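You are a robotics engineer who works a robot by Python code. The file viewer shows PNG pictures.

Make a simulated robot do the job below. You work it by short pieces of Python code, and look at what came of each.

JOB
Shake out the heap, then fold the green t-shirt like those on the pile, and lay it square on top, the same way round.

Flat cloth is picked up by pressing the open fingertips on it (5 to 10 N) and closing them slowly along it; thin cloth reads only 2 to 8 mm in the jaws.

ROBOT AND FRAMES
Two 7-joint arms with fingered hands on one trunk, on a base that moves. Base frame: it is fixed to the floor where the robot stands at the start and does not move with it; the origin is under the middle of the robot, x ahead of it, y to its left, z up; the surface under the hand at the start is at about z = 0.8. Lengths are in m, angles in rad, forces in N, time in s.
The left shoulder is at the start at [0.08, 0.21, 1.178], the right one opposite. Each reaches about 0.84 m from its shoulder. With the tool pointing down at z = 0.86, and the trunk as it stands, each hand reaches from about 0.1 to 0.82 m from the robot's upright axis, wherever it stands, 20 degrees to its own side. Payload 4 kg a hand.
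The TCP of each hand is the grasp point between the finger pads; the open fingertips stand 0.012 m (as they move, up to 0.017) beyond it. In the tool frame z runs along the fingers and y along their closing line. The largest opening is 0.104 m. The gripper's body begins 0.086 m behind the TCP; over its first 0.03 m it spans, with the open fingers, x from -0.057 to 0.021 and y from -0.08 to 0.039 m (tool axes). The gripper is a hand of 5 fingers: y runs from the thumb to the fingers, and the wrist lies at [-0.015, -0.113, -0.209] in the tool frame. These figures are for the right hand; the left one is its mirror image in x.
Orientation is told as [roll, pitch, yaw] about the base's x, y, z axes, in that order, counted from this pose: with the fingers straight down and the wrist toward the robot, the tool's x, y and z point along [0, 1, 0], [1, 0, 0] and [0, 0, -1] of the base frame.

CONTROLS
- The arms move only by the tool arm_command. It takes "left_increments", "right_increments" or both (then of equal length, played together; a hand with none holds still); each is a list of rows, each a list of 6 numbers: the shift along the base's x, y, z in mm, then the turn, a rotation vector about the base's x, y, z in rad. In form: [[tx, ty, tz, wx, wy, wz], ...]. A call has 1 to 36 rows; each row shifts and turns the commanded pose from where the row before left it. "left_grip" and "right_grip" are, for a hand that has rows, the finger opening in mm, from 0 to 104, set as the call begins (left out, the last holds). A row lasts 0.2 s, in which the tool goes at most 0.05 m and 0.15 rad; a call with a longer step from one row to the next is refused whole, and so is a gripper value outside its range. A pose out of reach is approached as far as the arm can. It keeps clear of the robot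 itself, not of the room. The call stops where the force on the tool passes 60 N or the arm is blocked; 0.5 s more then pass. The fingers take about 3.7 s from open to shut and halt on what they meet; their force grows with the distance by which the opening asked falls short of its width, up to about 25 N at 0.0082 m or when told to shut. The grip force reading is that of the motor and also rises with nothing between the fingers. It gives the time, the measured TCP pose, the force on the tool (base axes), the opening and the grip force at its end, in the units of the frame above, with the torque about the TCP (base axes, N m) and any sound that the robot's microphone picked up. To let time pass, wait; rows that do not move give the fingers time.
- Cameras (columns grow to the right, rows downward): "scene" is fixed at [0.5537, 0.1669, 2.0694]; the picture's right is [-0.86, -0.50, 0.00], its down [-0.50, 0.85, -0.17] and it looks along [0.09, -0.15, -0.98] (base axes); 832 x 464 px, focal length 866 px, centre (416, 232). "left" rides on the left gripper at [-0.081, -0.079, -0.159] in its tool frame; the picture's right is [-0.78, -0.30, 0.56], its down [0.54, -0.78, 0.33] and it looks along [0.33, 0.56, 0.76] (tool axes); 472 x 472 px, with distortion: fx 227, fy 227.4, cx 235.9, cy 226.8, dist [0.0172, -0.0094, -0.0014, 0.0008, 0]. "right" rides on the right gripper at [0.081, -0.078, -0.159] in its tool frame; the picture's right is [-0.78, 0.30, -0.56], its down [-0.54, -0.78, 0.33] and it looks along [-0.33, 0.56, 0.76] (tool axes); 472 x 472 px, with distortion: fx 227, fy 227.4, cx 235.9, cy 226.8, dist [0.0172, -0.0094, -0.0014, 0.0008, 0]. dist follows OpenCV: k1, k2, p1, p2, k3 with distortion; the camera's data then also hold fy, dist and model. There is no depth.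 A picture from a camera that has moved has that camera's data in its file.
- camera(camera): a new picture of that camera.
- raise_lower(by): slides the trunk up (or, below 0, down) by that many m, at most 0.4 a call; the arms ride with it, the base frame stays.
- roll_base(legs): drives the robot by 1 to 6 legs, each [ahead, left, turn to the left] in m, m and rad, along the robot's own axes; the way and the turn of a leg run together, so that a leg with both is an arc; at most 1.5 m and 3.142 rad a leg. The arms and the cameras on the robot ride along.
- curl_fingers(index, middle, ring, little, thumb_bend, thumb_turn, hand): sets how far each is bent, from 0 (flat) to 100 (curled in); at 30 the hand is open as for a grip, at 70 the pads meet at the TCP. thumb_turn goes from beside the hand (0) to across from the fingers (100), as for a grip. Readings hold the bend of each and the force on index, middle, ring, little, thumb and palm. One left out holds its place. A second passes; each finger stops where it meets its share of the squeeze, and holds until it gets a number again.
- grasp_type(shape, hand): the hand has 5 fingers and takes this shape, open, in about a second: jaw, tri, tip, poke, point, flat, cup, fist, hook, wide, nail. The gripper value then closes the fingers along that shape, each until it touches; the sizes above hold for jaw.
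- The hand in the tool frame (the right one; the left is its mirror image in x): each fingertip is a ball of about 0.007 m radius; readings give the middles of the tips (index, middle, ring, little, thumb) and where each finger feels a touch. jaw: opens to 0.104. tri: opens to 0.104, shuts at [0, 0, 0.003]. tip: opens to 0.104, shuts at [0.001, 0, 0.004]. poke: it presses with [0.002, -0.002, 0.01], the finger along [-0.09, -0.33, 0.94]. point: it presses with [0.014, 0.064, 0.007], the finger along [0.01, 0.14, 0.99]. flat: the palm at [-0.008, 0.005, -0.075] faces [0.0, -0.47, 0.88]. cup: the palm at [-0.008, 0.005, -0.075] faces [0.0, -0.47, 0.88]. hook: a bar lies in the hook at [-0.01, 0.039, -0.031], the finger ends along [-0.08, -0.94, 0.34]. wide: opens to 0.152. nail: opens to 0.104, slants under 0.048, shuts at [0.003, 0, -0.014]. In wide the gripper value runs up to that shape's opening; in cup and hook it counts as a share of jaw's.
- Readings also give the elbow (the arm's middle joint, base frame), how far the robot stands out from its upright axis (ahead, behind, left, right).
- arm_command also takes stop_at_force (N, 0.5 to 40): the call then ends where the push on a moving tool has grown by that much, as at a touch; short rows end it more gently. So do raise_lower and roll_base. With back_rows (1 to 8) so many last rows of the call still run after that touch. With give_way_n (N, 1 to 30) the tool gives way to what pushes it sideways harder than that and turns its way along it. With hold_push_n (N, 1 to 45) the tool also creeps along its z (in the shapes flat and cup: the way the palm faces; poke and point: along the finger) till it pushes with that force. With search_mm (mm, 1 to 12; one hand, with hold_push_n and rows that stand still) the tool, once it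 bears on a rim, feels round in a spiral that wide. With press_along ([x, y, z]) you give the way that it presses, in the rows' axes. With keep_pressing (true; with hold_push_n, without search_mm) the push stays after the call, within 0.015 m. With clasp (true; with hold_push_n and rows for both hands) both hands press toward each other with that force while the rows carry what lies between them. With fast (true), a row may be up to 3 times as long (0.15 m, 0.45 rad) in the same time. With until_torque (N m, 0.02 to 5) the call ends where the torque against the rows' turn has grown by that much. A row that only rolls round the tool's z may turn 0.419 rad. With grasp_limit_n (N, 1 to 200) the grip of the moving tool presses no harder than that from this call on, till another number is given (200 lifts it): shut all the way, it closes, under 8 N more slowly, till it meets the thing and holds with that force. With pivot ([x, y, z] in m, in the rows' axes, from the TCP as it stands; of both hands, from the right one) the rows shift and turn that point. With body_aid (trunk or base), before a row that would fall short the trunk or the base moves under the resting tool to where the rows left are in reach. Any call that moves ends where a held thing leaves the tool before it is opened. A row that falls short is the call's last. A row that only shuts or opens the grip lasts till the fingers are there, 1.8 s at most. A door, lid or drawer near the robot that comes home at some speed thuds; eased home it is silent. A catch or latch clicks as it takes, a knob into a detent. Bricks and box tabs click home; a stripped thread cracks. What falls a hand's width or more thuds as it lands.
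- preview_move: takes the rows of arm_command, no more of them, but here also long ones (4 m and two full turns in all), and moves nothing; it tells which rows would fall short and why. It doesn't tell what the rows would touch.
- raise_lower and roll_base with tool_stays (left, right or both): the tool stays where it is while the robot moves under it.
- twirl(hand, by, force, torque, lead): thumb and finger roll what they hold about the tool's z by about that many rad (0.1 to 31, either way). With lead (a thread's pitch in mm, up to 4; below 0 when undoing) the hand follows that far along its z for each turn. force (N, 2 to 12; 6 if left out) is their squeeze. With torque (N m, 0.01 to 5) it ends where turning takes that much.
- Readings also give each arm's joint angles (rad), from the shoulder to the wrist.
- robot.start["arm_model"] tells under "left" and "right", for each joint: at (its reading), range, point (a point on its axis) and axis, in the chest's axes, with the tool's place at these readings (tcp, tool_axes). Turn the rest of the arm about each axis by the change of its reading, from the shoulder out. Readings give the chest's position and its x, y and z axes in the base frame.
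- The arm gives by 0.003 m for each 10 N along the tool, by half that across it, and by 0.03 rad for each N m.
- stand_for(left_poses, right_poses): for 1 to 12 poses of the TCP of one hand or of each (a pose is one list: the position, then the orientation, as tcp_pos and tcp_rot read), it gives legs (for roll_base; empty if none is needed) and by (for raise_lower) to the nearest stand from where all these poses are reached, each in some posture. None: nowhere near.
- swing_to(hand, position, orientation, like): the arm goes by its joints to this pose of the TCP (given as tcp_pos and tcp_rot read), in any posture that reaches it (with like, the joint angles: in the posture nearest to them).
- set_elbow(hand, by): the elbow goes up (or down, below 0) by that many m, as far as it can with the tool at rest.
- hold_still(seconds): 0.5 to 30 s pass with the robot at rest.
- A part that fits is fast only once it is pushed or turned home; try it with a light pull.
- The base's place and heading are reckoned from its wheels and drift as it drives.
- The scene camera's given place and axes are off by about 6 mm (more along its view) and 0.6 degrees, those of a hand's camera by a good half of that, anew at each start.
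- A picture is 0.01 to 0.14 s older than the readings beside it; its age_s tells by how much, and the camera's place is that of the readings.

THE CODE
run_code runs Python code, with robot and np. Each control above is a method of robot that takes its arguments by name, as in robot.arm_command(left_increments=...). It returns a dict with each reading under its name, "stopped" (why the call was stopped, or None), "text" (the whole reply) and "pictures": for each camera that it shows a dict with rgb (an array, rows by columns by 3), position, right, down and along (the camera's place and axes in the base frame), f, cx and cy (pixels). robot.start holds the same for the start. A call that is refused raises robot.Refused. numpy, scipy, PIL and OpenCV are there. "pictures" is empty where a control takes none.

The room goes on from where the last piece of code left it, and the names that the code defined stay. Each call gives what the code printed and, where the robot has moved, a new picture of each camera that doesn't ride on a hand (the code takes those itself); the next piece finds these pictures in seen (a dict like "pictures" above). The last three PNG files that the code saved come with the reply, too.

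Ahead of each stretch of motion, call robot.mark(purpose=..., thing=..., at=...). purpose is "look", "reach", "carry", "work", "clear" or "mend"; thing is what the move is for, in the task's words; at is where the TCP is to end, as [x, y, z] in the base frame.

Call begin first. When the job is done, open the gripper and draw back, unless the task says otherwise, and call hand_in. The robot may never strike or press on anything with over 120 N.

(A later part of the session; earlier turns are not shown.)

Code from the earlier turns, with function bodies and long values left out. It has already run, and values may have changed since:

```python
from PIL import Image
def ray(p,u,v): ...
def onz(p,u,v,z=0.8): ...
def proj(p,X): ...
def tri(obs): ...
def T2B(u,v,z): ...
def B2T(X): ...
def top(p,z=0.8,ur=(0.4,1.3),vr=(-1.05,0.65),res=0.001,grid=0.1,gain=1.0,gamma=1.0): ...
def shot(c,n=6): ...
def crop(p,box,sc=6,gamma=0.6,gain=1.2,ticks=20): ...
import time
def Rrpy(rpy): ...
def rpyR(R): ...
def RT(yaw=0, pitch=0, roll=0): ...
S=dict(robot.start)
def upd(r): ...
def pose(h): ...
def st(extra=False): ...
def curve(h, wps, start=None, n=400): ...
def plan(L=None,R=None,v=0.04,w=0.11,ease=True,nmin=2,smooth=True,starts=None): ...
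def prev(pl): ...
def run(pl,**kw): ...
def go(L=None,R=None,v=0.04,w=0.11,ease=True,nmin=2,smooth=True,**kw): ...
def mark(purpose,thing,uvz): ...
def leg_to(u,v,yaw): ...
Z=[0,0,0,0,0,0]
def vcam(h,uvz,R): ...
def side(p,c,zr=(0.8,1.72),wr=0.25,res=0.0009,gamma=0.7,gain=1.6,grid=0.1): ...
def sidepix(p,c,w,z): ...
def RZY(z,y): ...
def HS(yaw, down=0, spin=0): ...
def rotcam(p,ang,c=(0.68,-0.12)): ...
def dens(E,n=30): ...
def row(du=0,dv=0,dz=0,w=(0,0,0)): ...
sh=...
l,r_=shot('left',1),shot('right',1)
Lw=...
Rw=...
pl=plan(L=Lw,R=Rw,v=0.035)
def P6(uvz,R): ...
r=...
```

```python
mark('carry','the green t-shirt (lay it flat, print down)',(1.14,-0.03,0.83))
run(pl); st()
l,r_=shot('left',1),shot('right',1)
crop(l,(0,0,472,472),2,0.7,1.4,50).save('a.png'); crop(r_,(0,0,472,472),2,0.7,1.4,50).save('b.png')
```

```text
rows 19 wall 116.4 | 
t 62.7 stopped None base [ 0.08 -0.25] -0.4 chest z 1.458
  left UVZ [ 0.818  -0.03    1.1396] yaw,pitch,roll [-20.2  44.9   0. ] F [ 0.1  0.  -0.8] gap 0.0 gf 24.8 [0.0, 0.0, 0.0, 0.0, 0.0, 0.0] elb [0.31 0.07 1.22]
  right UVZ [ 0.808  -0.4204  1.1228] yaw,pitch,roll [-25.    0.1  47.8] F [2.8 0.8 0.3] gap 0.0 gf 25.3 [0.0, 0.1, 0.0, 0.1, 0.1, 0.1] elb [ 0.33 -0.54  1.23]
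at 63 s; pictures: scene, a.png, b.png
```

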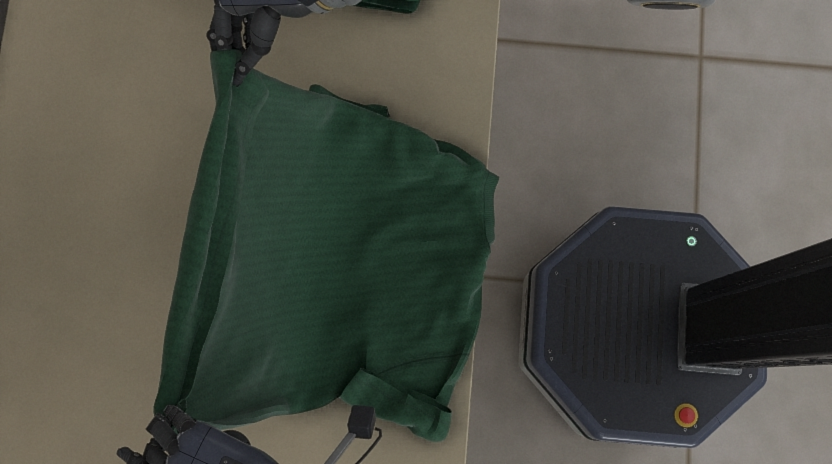

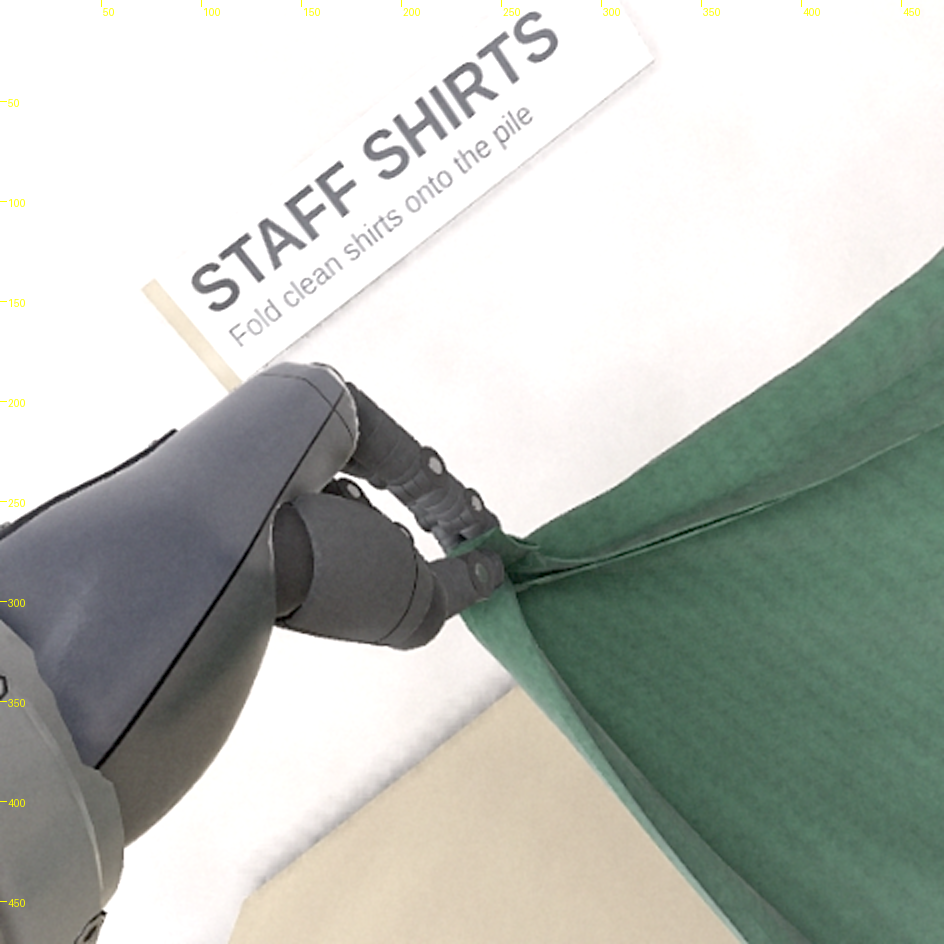

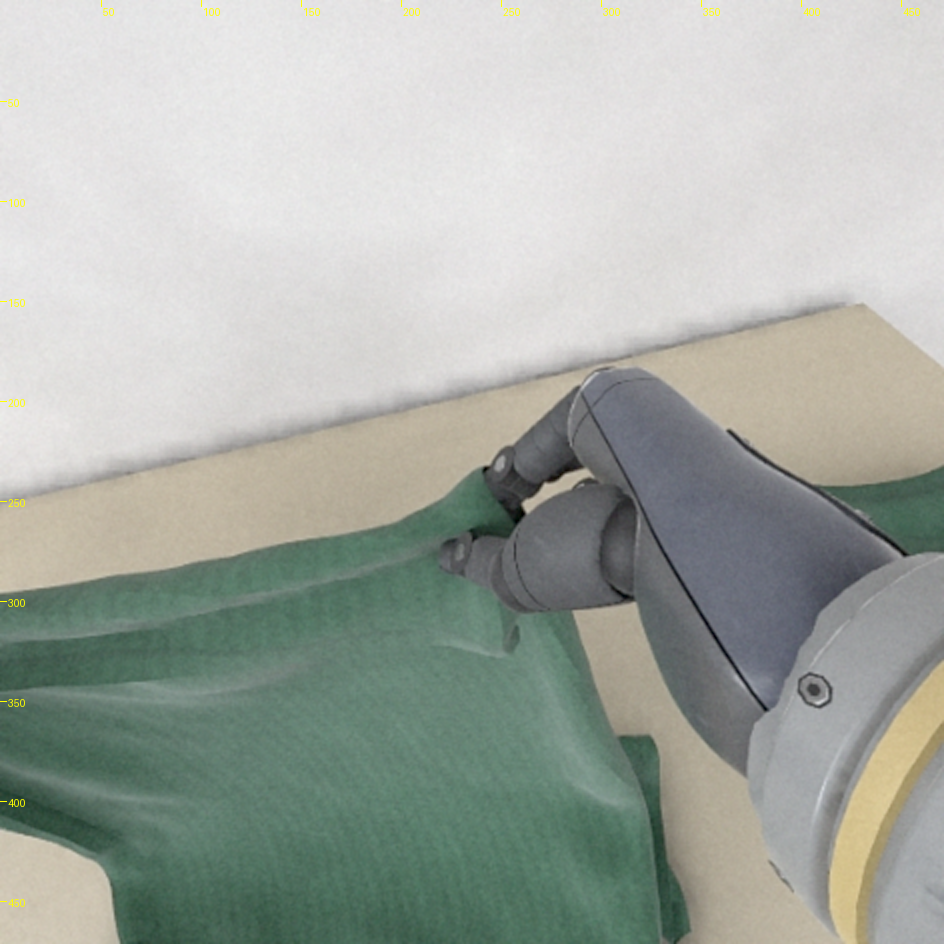

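```python
sb=shot('scene',1); sb=shot('scene',4)
top(sb,z=0.805,ur=(0.42,1.05),vr=(-0.66,0.08),res=0.0006,gamma=0.65,gain=1.4,grid=0.05).save('a.png')
```

```text
at 66 s; pictures: a.png
```

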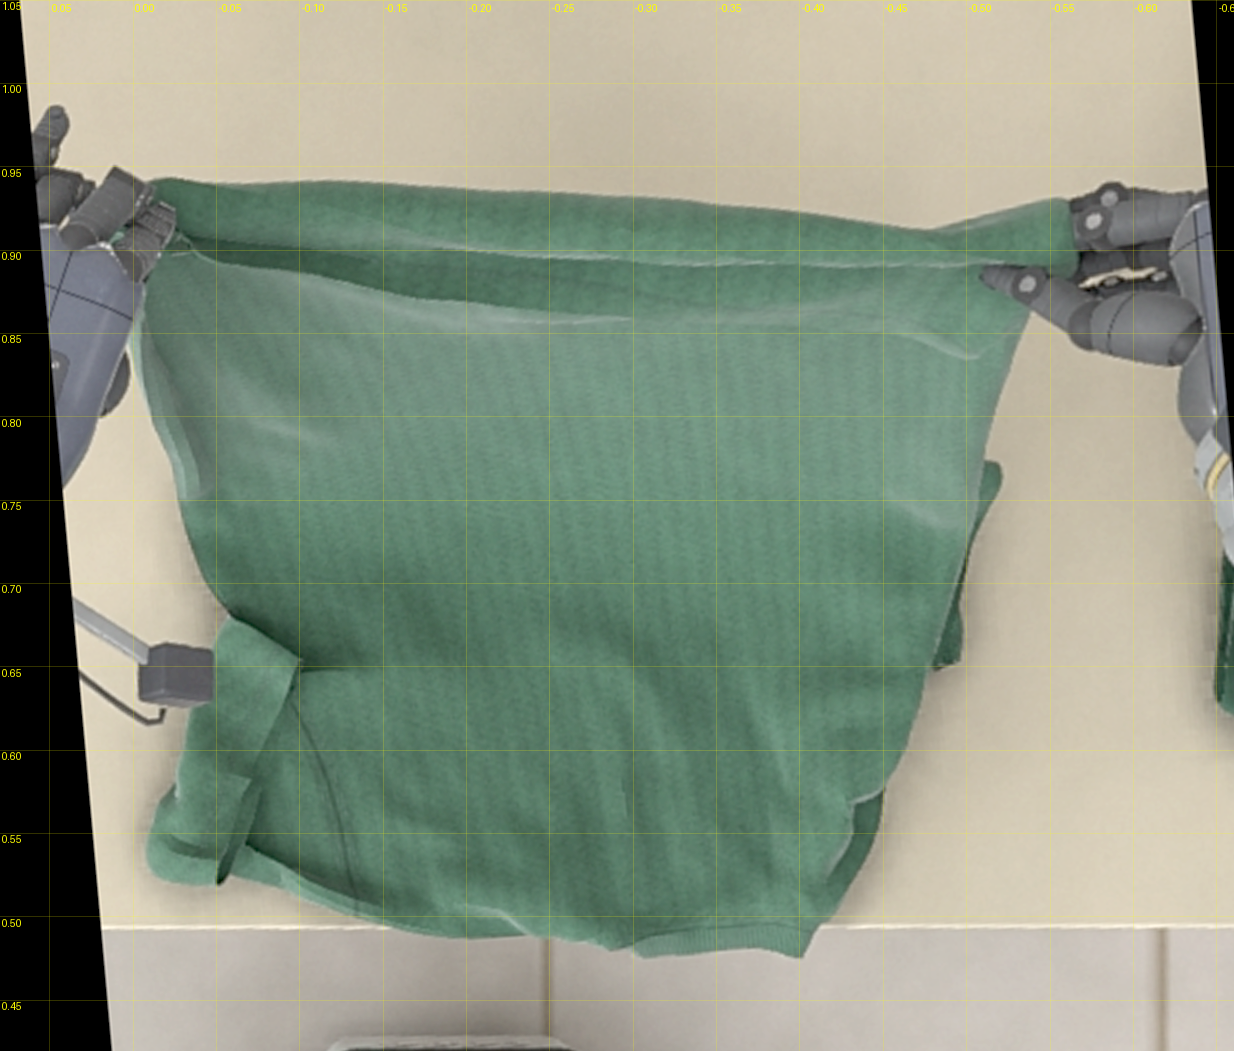

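```python
lg=leg_to(0.34,-0.23,0); print(lg)
t=time.time(); r=upd(robot.roll_base(legs=[lg],tool_stays='both')); print(time.time()-t, r['text'].split('clock')[0]); st(); print(S['stands out'])
Lw=[((0.92,-0.02,1.04),RT(-20,42)),((1.01,-0.01,0.95),RT(-18,38))]
Rw=[((0.895,-0.408,1.025),HS(65,42)),((0.965,-0.397,0.945),HS(65,42))]
pl=plan(L=Lw,R=Rw,v=0.035); r=prev(pl)
```

```text
[0.2598010825227525, 0.021008719929530434, 0.006822971502571051]
218.42222571372986 
t 73.9 stopped None base [ 0.35  -0.232] 0.1 chest z 1.4581
  left UVZ [ 0.8232 -0.0323  1.1404] yaw,pitch,roll [-20.4  44.9   0.1] F [ 1.  -0.7 -2.8] gap 0.0 gf 25.2 [0.1, 0.0, 0.0, 0.1, 0.1, 0.0] elb [ 0.39 -0.14  1.18]
  right UVZ [ 0.8126 -0.4224  1.123 ] yaw,pitch,roll [-24.9  -0.1  48.1] F [ 2.8  1.  -1.7] gap 0.0 gf 24.5 [0.0, 0.0, 0.0, 0.0, 0.1, 0.0] elb [ 0.38 -0.4   1.16]
[0.52, 0.27, 0.34, 0.35]
PREVIEW every row is in reach
left fingertips at the last pose, as now bent (base frame): [[0.925, 0.415, 0.949], [0.924, 0.429, 0.949], [0.913, 0.447, 0.95], [0.938, 0.467, 0.984], [0.912, 0.42, 0.941]]
right fingertips at the last pose, as now bent (base frame): [[1.045, 0.06, 0.946], [1.048, 0.054, 0.936], [1.043, 0.036, 0.923], [1.044, 0.016, 0.92], [1.034, 0.056, 0.941]]
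at 74 s; pictures: scene
```

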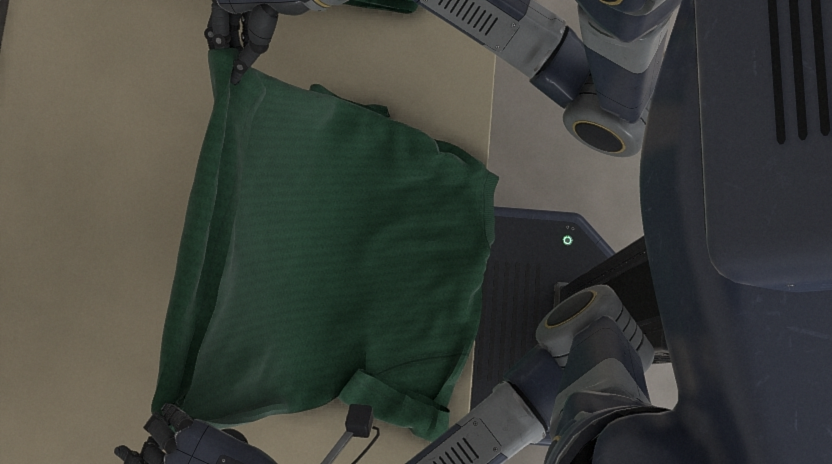

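```python
run(pl); st()
t=time.time(); r=upd(robot.raise_lower(by=-0.28,tool_stays='both')); print(time.time()-t, r['text'].split('clock')[0]); st(True)
```

```text
rows 10 wall 166.0 | 
t 79.8 stopped None base [ 0.35  -0.232] 0.1 chest z 1.4581
  left UVZ [ 1.0102 -0.0097  0.9497] yaw,pitch,roll [-18.1  38.1   0. ] F [-0.3  0.5 -0.2] gap 0.0 gf 25.0 [0.1, 0.0, 0.0, 0.0, 0.0, 0.1] elb [0.54 0.05 1.19]
  right UVZ [ 0.9666 -0.3964  0.944 ] yaw,pitch,roll [-24.9  -0.1  48.1] F [1.7 0.8 1.4] gap 0.0 gf 24.8 [0.0, 0.1, 0.0, 0.0, 0.0, 0.0] elb [ 0.51 -0.49  1.17]
159.25773882865906 
t 84.6 stopped None base [ 0.35  -0.232] 0.1 chest z 1.1804
  left UVZ [ 1.0096 -0.0097  0.9506] yaw,pitch,roll [-18.1  38.1  -0.1] F [-0.3 -0.8 -2.2] gap 0.0 gf 24.5 [0.0, 0.0, 0.1, 0.0, 0.0, 0.1] elb [0.58 0.24 1.16]
    q [0.963, 1.491, -1.972, 1.496, 2.552, 0.274, -0.958] tips [[-0.0074, 0.0032, 0.0033], [0.0072, 0.0035, 0.0048], [0.0256, -0.0016, -0.0017], [0.043, 0.0399, -0.0114], [-0.0004, -0.0108, 0.0029]]
  right UVZ [ 0.9669 -0.3954  0.9454] yaw,pitch,roll [-24.8  -0.1  48.1] F [ 1.5  0.5 -0.9] gap 0.0 gf 24.7 [0.0, 0.1, 0.1, 0.0, 0.0, 0.0] elb [ 0.54 -0.52  0.91]
    q [0.529, 0.532, -0.506, 1.62, 0.557, -1.101, 0.794] tips [[0.0058, 0.0021, 0.0042], [-0.0053, 0.0055, 0.006], [-0.0268, 0.0, 0.001], [-0.0432, 0.0015, -0.0127], [0.0001, -0.0093, 0.004]]
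at 85 s; pictures: scene
```

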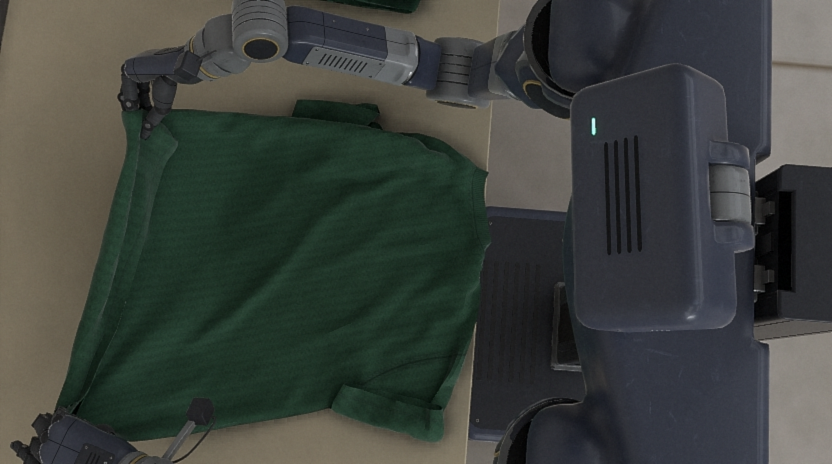

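```python
Lw=[((1.085,-0.005,0.875),RT(-16,33)),((1.13,-0.002,0.832),RT(-15,30))]
Rw=[((1.03,-0.390,0.88),HS(65,46)),((1.075,-0.388,0.842),HS(65,50))]
pl=plan(L=Lw,R=Rw,v=0.03); r=prev(pl)
if 'every row' in r['text']:
    run(pl); st()
    sb=shot('scene',1)
    top(sb,z=0.805,ur=(0.42,1.25),vr=(-0.66,0.08),res=0.0007,gamma=0.65,gain=1.4,grid=0.05).save('a.png')
    l,r_=shot('left',1),shot('right',1)
    crop(l,(0,0,472,472),2,0.7,1.4,50).save('b.png'); crop(r_,(0,0,472,472),2,0.7,1.4,50).save('c.png')
```

```text
PREVIEW every row is in reach
left fingertips at the last pose, as now bent (base frame): [[1.031, 0.474, 0.83], [1.029, 0.488, 0.829], [1.018, 0.505, 0.832], [1.045, 0.527, 0.862], [1.017, 0.477, 0.823]]
right fingertips at the last pose, as now bent (base frame): [[1.14, 0.113, 0.841], [1.143, 0.105, 0.832], [1.138, 0.086, 0.822], [1.139, 0.065, 0.822], [1.129, 0.109, 0.837]]
rows 8 wall 56.8 | 
t 89.3 stopped None base [ 0.35  -0.232] 0.1 chest z 1.1773
  left UVZ [ 1.1304 -0.002   0.8312] yaw,pitch,roll [-15.1  29.9   0.2] F [ 0.2  0.6 -0.1] gap 0.0 gf 25.0 [0.0, 0.1, 0.0, 0.0, 0.1, 0.0] elb [0.66 0.12 1.05]
  right UVZ [ 1.0747 -0.3887  0.8408] yaw,pitch,roll [-24.9  -0.   39.6] F [ 2.8  0.7 -0.9] gap 0.0 gf 24.8 [0.0, 0.0, 0.1, 0.0, 0.1, 0.1] elb [ 0.61 -0.51  0.95]
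at 90 s; pictures: scene, a.png, b.png, c.png
```

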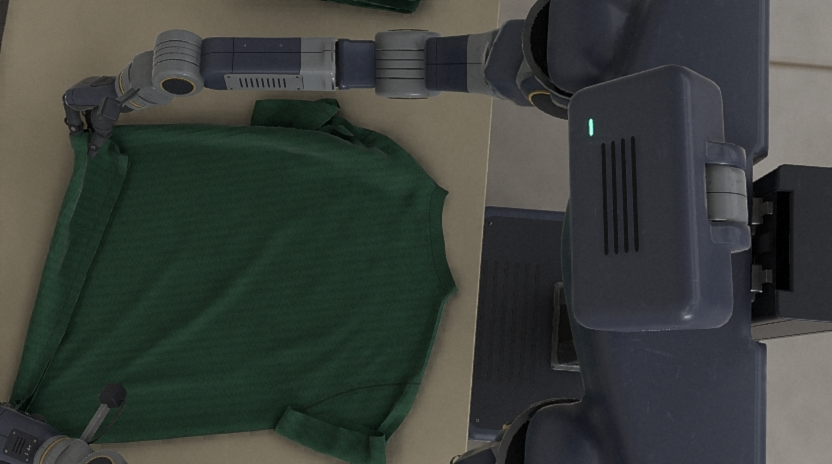

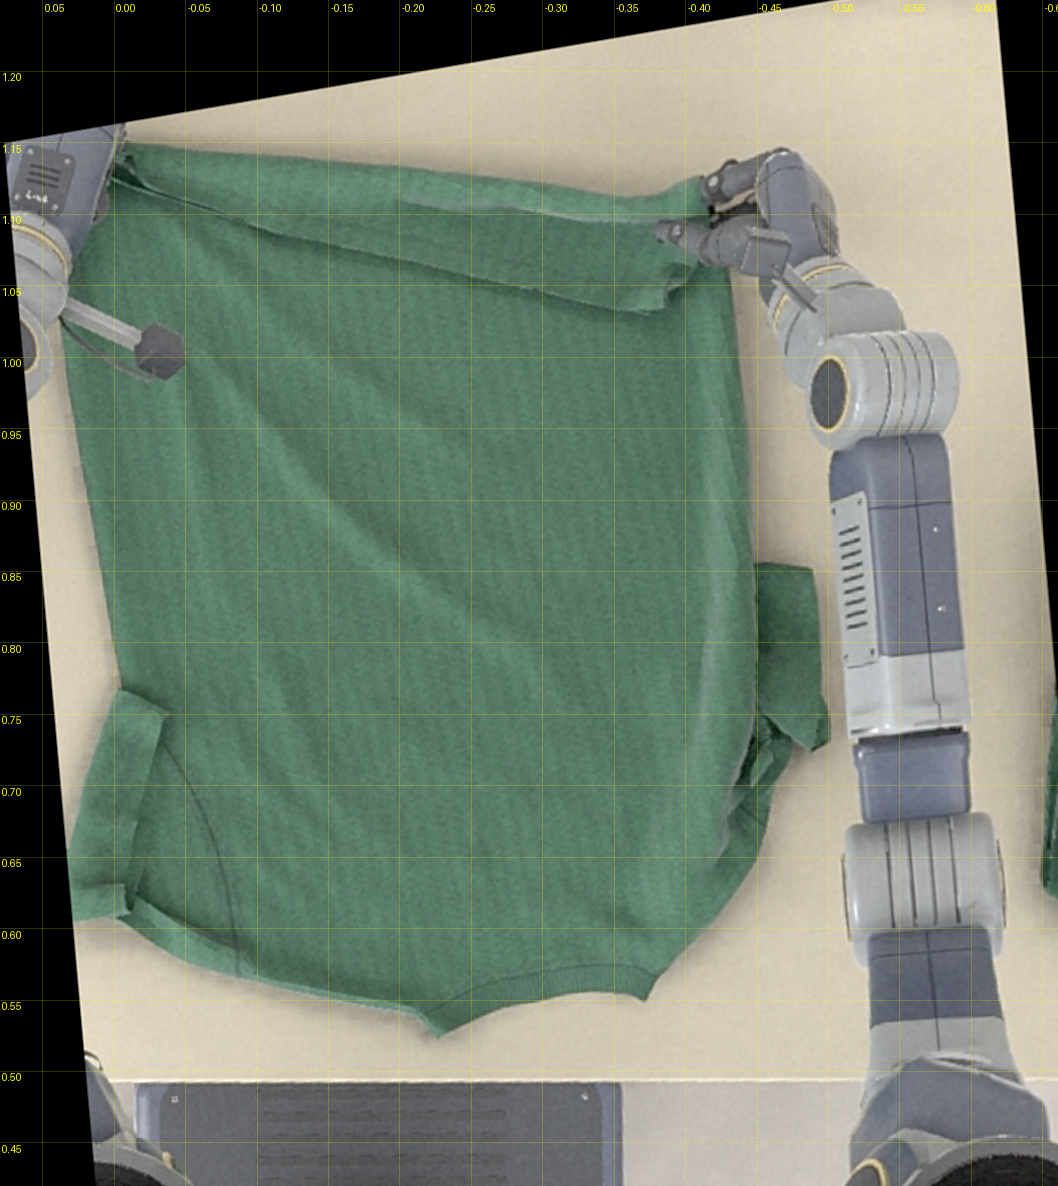

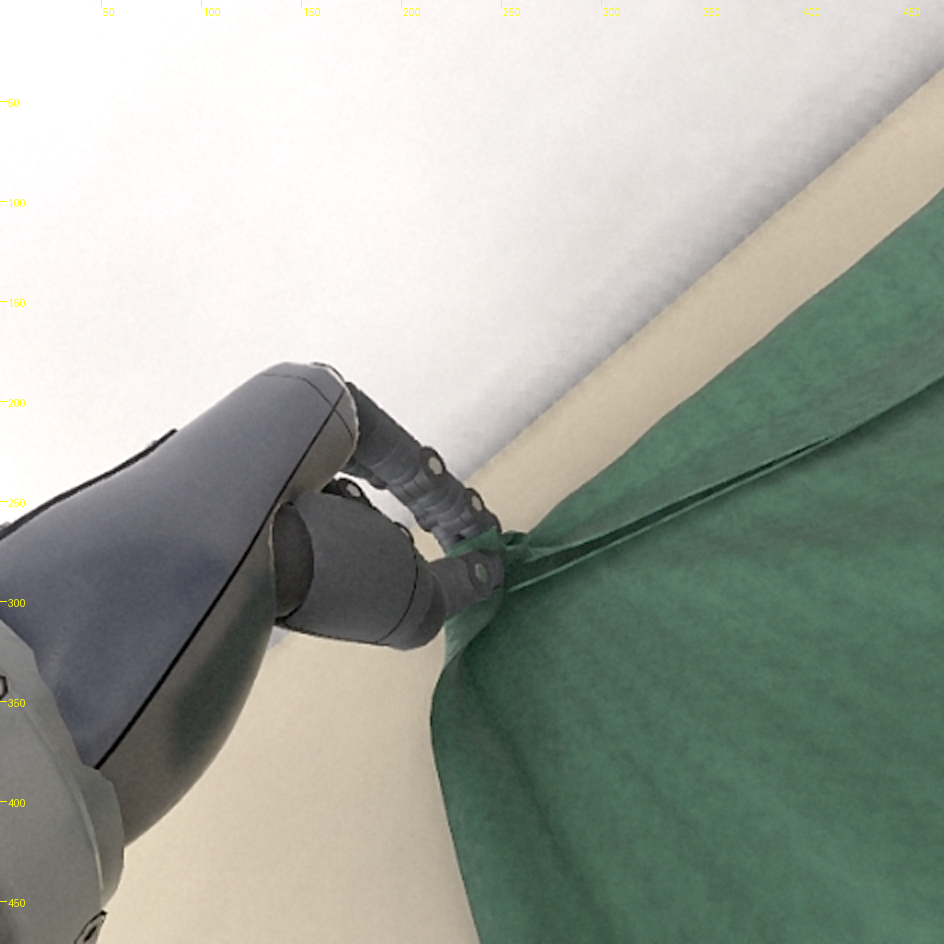

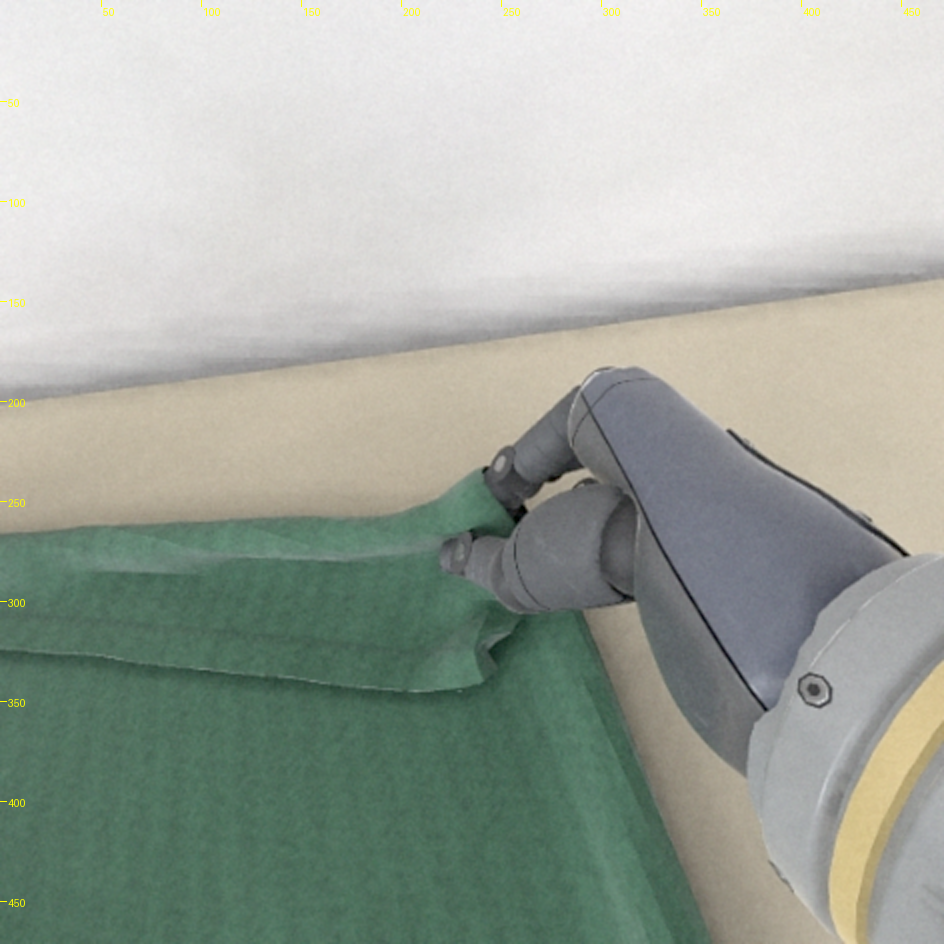

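```python
Rw=[((1.076,-0.385,0.848),HS(65,42)),((1.085,-0.368,0.860),HS(62,28)),((1.12,-0.352,0.862),HS(57,25)),((1.158,-0.340,0.858),HS(50,27))]
pl=plan(R=Rw,v=0.014,w=0.09); r=prev(pl); print(len(pl['right_increments']))
if 'every row' in r['text']:
    mark('work','the green t-shirt (flip the hem flat)',(1.158,-0.34,0.858))
    run(pl,right_grip=55); st()
    sb=shot('scene',1)
    top(sb,z=0.805,ur=(0.42,1.25),vr=(-0.66,0.08),res=0.0007,gamma=0.65,gain=1.4,grid=0.05).save('a.png')
    r_=shot('right',1); crop(r_,(0,0,472,472),2,0.7,1.4,50).save('c.png')
```

```text
PREVIEW every row is in reach
right fingertips at the last pose, as now bent (base frame): [[1.196, 0.191, 0.861], [1.198, 0.187, 0.85], [1.19, 0.175, 0.833], [1.186, 0.156, 0.825], [1.185, 0.191, 0.856]]
12
rows 12 wall 93.0 | 
t 93.1 stopped None base [ 0.35  -0.232] 0.1 chest z 1.1781
  left UVZ [ 1.131  -0.0013  0.8308] yaw,pitch,roll [-15.   30.    0.2] F [-0.1  0.4 -0.5] gap 0.0 gf 25.0 [0.1, 0.0, 0.0, 0.0, 0.0, 0.0] elb [0.66 0.12 1.05]
  right UVZ [ 1.1586 -0.3402  0.8582] yaw,pitch,roll [-40.3   0.   63.2] F [3.  1.1 0. ] gap 0.0556 gf 0.0 [0.0, 0.1, 0.1, 0.0, 0.1, 0.0] elb [ 0.65 -0.45  0.97]
at 93 s; pictures: scene, a.png, c.png
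```

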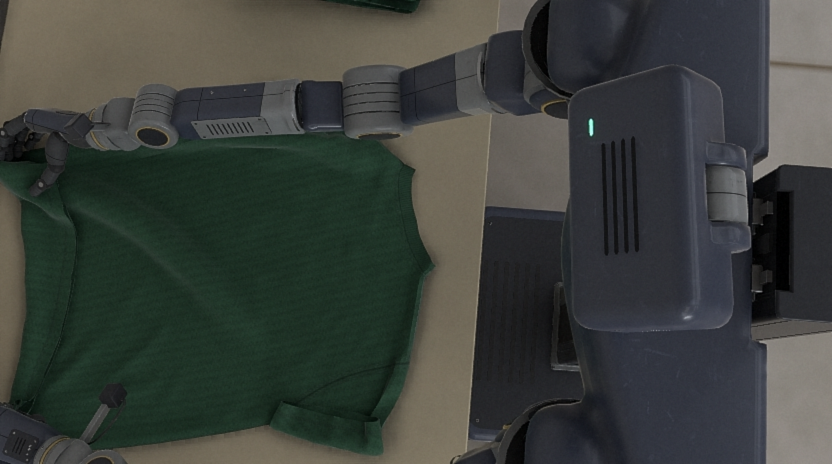

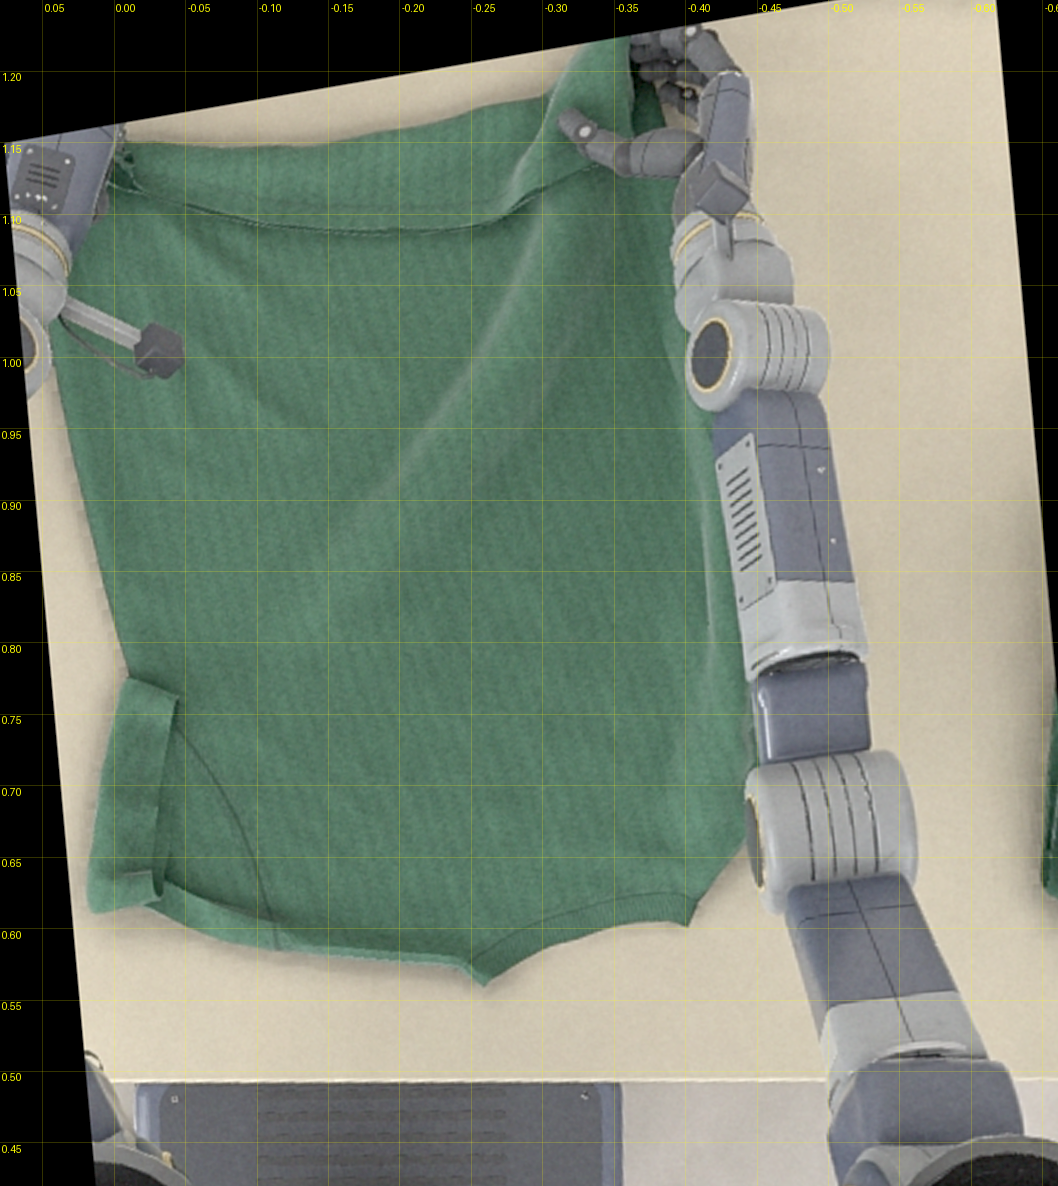

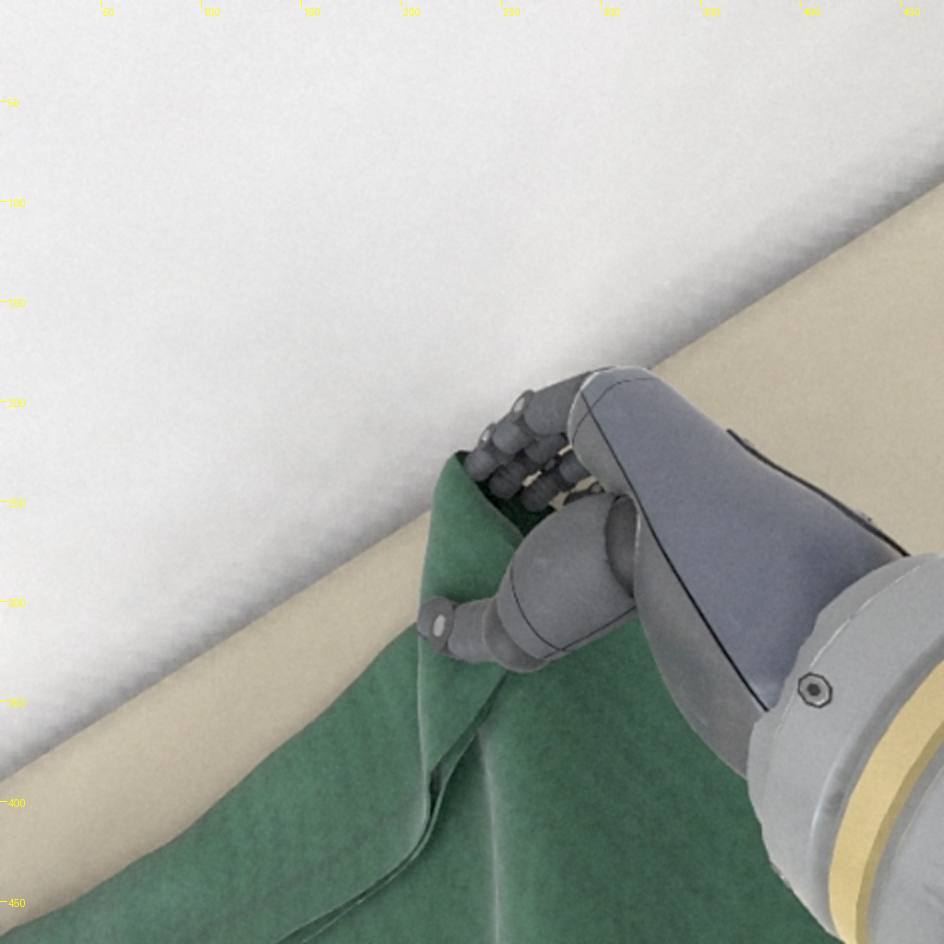

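```python
mark('clear','the green t-shirt',(1.02,-0.47,1.0))
Rw=[((1.145,-0.375,0.862),HS(50,30)),((1.12,-0.42,0.885),HS(50,38)),((1.02,-0.47,1.0),RT(10,20,15))]
Lw=[((1.131,-0.001,0.833),RT(-15,30)),((1.131,0.003,0.845),RT(-15,28)),((1.02,0.06,1.0),RT(-20,20))]
pl=plan(L=Lw,R=Rw,v=0.03,w=0.1)
for k in pl: pl[k]=[Z]*2+pl[k]
r=prev(pl)
run(pl,left_grip=50); st(True)
```

```text
PREVIEW every row is in reach
left fingertips at the last pose, as now bent (base frame): [[0.903, 0.481, 0.998], [0.903, 0.495, 0.997], [0.893, 0.514, 1.002], [0.928, 0.534, 1.025], [0.889, 0.486, 0.994]]
right fingertips at the last pose, as now bent (base frame): [[1.146, 0.034, 1.009], [1.156, 0.022, 1.005], [1.167, 0.008, 1.006], [1.176, -0.006, 1.013], [1.095, -0.009, 0.985]]
rows 18 wall 129.4 | 
t 100.3 stopped None base [ 0.35  -0.232] 0.1 chest z 1.1776
  left UVZ [1.0209 0.0592 1.0004] yaw,pitch,roll [-19.6  20.   -0.1] F [ 0.8  0.1 -0.4] gap 0.05 gf 0.1 [0.1, 0.0, 0.1, 0.1, 0.0, 0.1] elb [0.6  0.14 1.  ]
    q [0.698, 0.984, -0.62, 1.281, 0.911, -1.138, -0.335] tips [[-0.0067, 0.0315, 0.0037], [0.0105, 0.0328, 0.0037], [0.0276, 0.0327, 0.0001], [0.0418, 0.0333, -0.0123], [0.0002, -0.0334, 0.0024]]
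  right UVZ [ 1.0184 -0.4691  1.0004] yaw,pitch,roll [10.  19.7 15.1] F [ 3.4  0.  -1.1] gap 0.0556 gf 0.1 [0.0, 0.1, 0.0, 0.0, 0.0, 0.0] elb [ 0.61 -0.57  0.98]
    q [0.557, 0.897, -0.45, 1.321, 0.831, -1.185, -0.126] tips [[0.0053, 0.0344, 0.0039], [-0.0108, 0.035, 0.0035], [-0.0267, 0.0356, 0.0], [-0.0419, 0.0376, -0.0118], [0.0002, -0.0358, 0.003]]
at 100 s; pictures: scene
```

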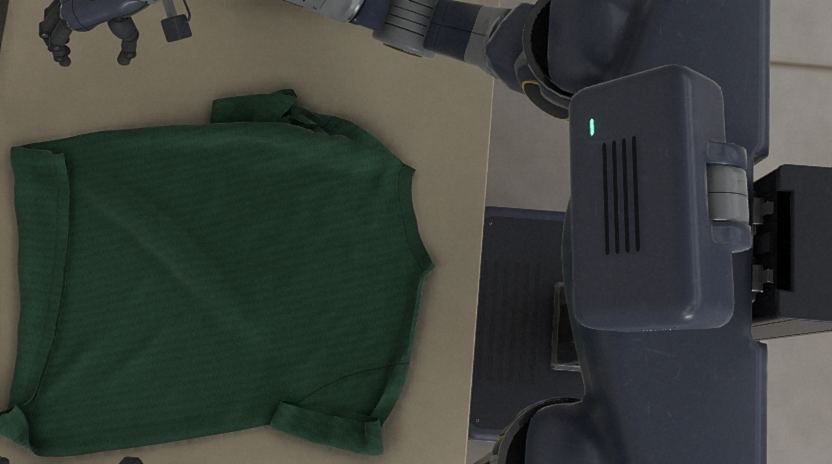

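```python
s8=shot('scene',1); s8=shot('scene',6); l8=shot('left',5); r8=shot('right',5)
top(s8,z=0.805,ur=(0.5,1.25),vr=(-0.62,0.1),res=0.0006,gamma=0.7,gain=1.6,grid=0.05).save('a.png')
crop(s8,(190,75,430,215),5,0.8,2.3).save('b.png')
Image.fromarray(np.hstack([crop(l8,(0,0,472,472),2,0.7,1.4,50),crop(r8,(0,0,472,472),2,0.7,1.4,50)])).save('c.png')
```

```text
at 100 s; pictures: a.png, b.png, c.png
```

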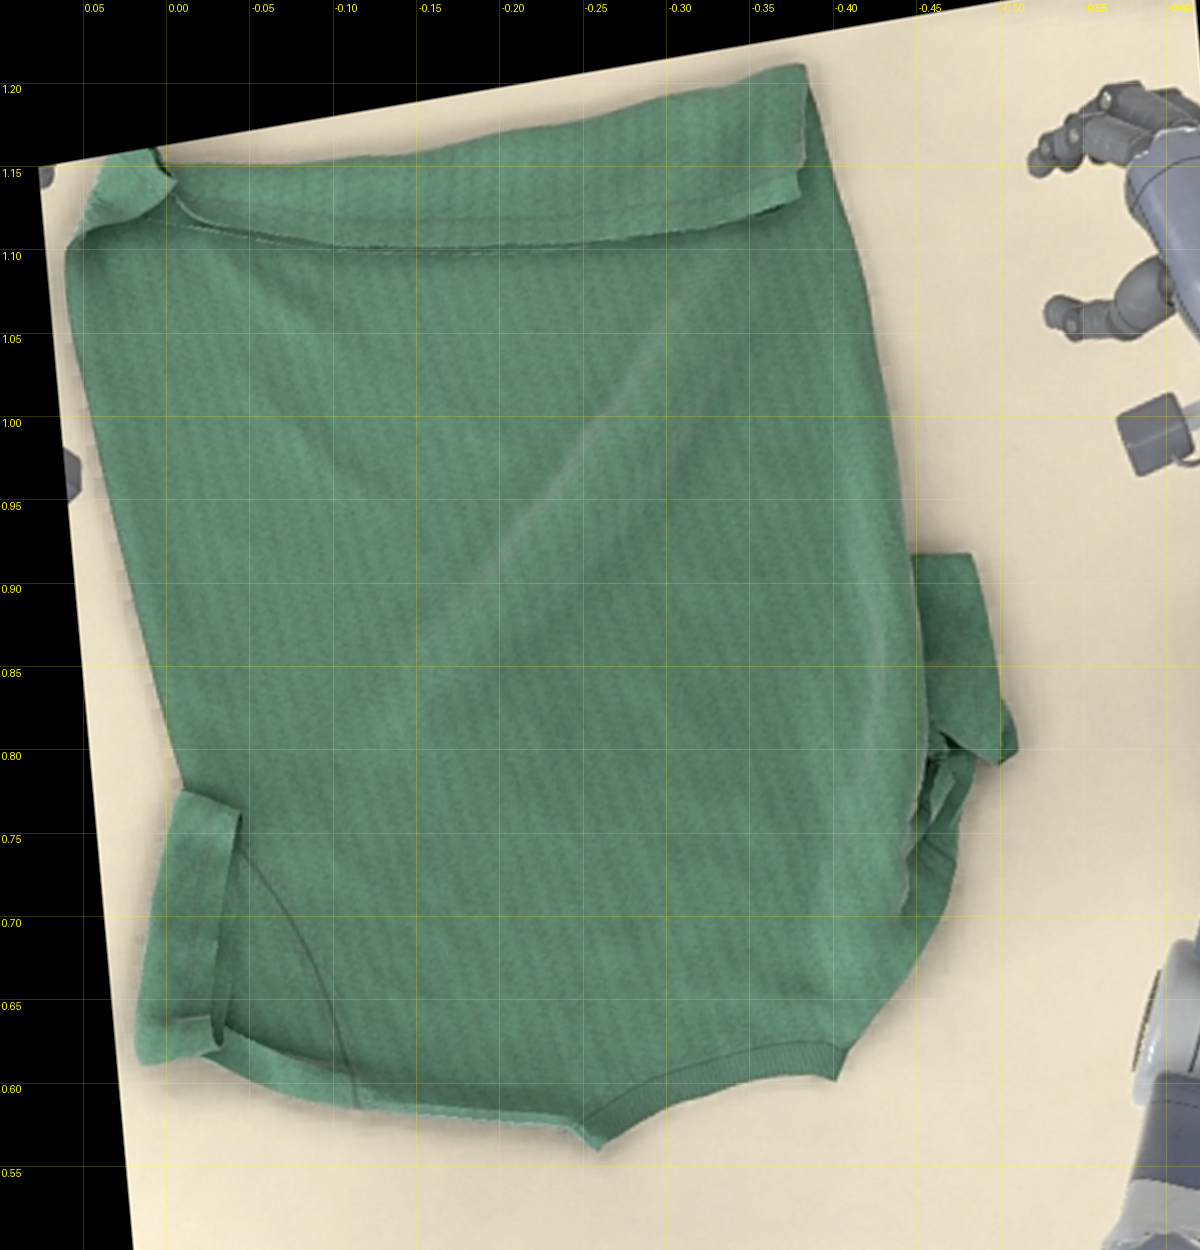

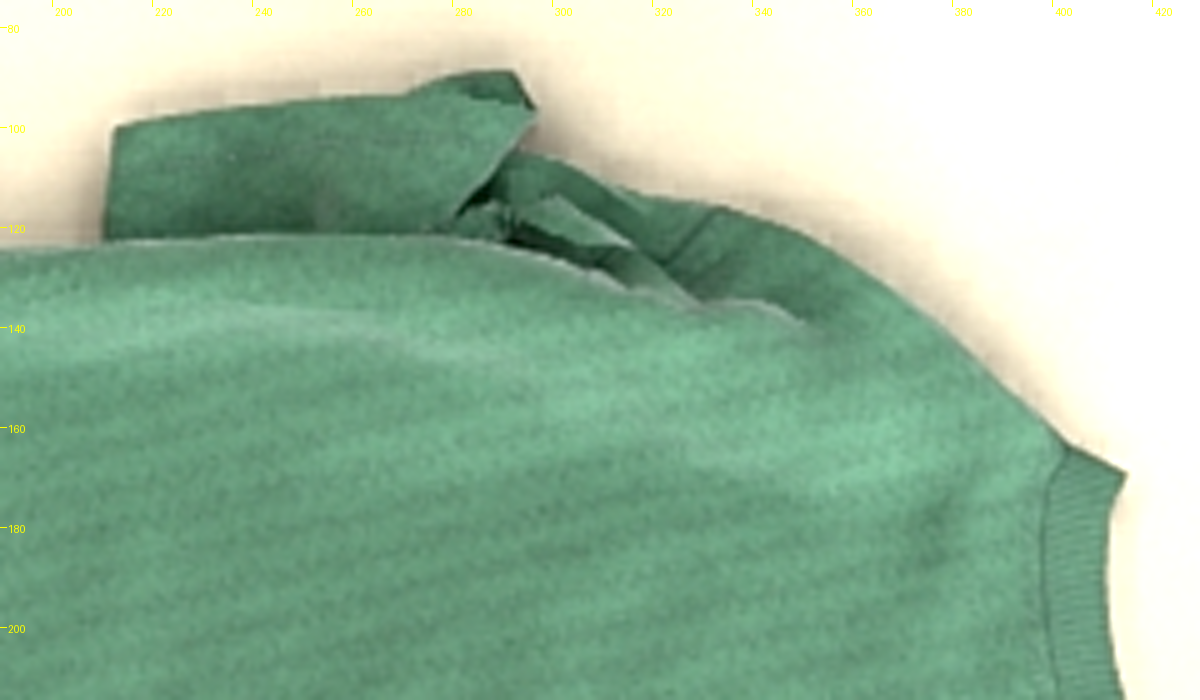

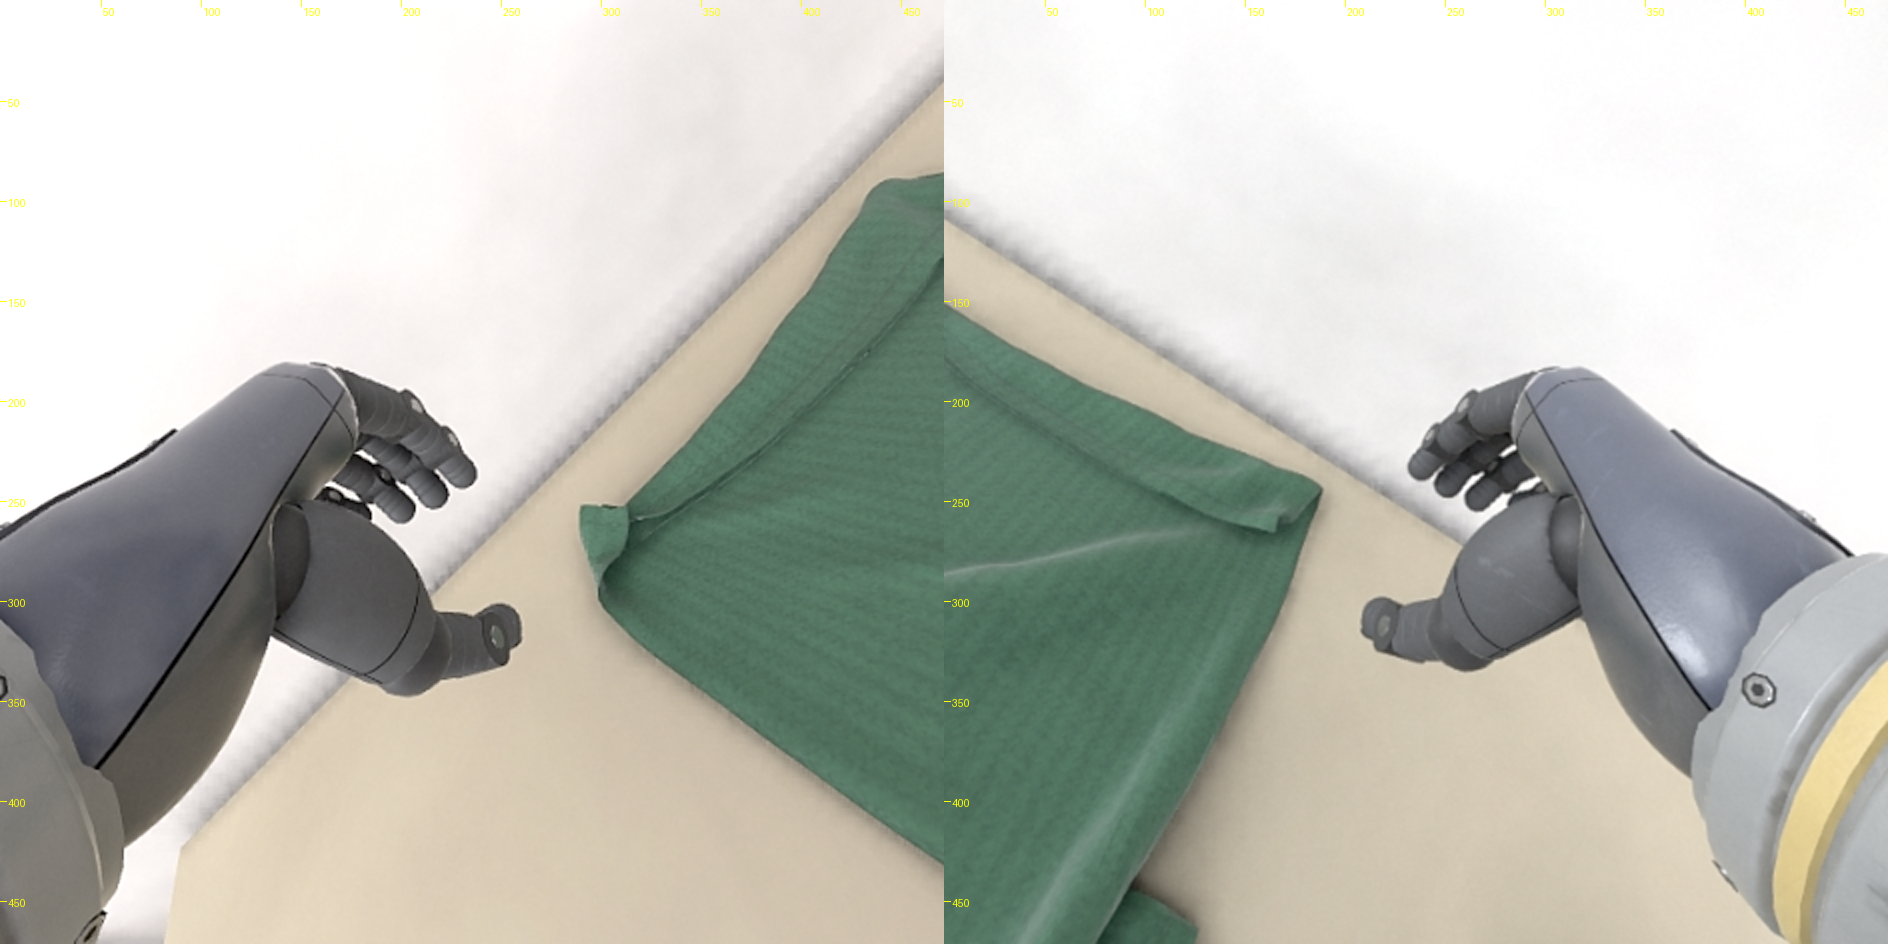

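```python
mark('reach','the shoulders of the green t-shirt',(0.72,-0.462,0.812))
t=time.time(); r=upd(robot.raise_lower(by=0.24)); print(time.time()-t); st()
Lw=[((0.75,-0.04,1.02),RT(-15,10)),((0.605,-0.118,0.875),RT(-12,0))]
Rw=[((0.83,-0.465,1.02),RT(10,10,5)),((0.72,-0.462,0.875),RT(8,0))]
pl=plan(L=Lw,R=Rw); r=prev(pl)
Lw2=Lw+[((0.605,-0.118,0.812),RT(-12,0)),((0.8,-0.05,1.15),RT(-30,30)),((1.05,-0.01,1.52),RT(-35,60)),((1.13,-0.01,1.45),RT(-35,60)),((0.84,-0.01,1.12),RT(-35,35)),((0.555,-0.01,0.82),RT(-30,5))]
Rw2=Rw+[((0.72,-0.462,0.812),RT(8,0)),((0.83,-0.42,1.15),RT(10,30)),((1.05,-0.39,1.52),RT(10,60)),((1.13,-0.39,1.45),RT(10,60)),((0.84,-0.39,1.12),RT(10,35)),((0.555,-0.39,0.82),RT(10,5))]
r=prev(plan(L=Lw2,R=Rw2,v=0.09,w=0.3))
```

```text
4.206797361373901
t 103.8 stopped None base [ 0.35  -0.232] 0.1 chest z 1.4178
  left UVZ [1.0218 0.059  1.2395] yaw,pitch,roll [-19.6  19.9  -0.1] F [-0.6  0.5 -0.2] gap 0.05 gf 0.0 [0.0, 0.1, 0.1, 0.1, 0.0, 0.0] elb [0.6  0.15 1.24]
  right UVZ [ 1.0188 -0.4692  1.2394] yaw,pitch,roll [10.  19.6 15.1] F [ 4.3  0.7 -0.5] gap 0.0556 gf 0.0 [0.1, 0.0, 0.0, 0.0, 0.0, 0.0] elb [ 0.61 -0.57  1.22]
PREVIEW every row is in reach
left fingertips at the last pose, as now bent (base frame): [[0.629, 0.152, 0.872], [0.626, 0.168, 0.872], [0.623, 0.185, 0.876], [0.621, 0.199, 0.888], [0.565, 0.143, 0.873]]
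right fingertips at the last pose, as now bent (base frame): [[0.875, -0.087, 0.871], [0.884, -0.102, 0.871], [0.893, -0.115, 0.875], [0.903, -0.126, 0.887], [0.819, -0.131, 0.872]]
PREVIEW every row is in reach
left fingertips at the last pose, as now bent (base frame): [[0.537, 0.218, 0.82], [0.538, 0.235, 0.82], [0.541, 0.252, 0.824], [0.542, 0.266, 0.836], [0.473, 0.23, 0.815]]
right fingertips at the last pose, as now bent (base frame): [[0.694, -0.091, 0.819], [0.704, -0.105, 0.819], [0.713, -0.119, 0.823], [0.722, -0.13, 0.836], [0.64, -0.137, 0.814]]
at 104 s; pictures: scene
```

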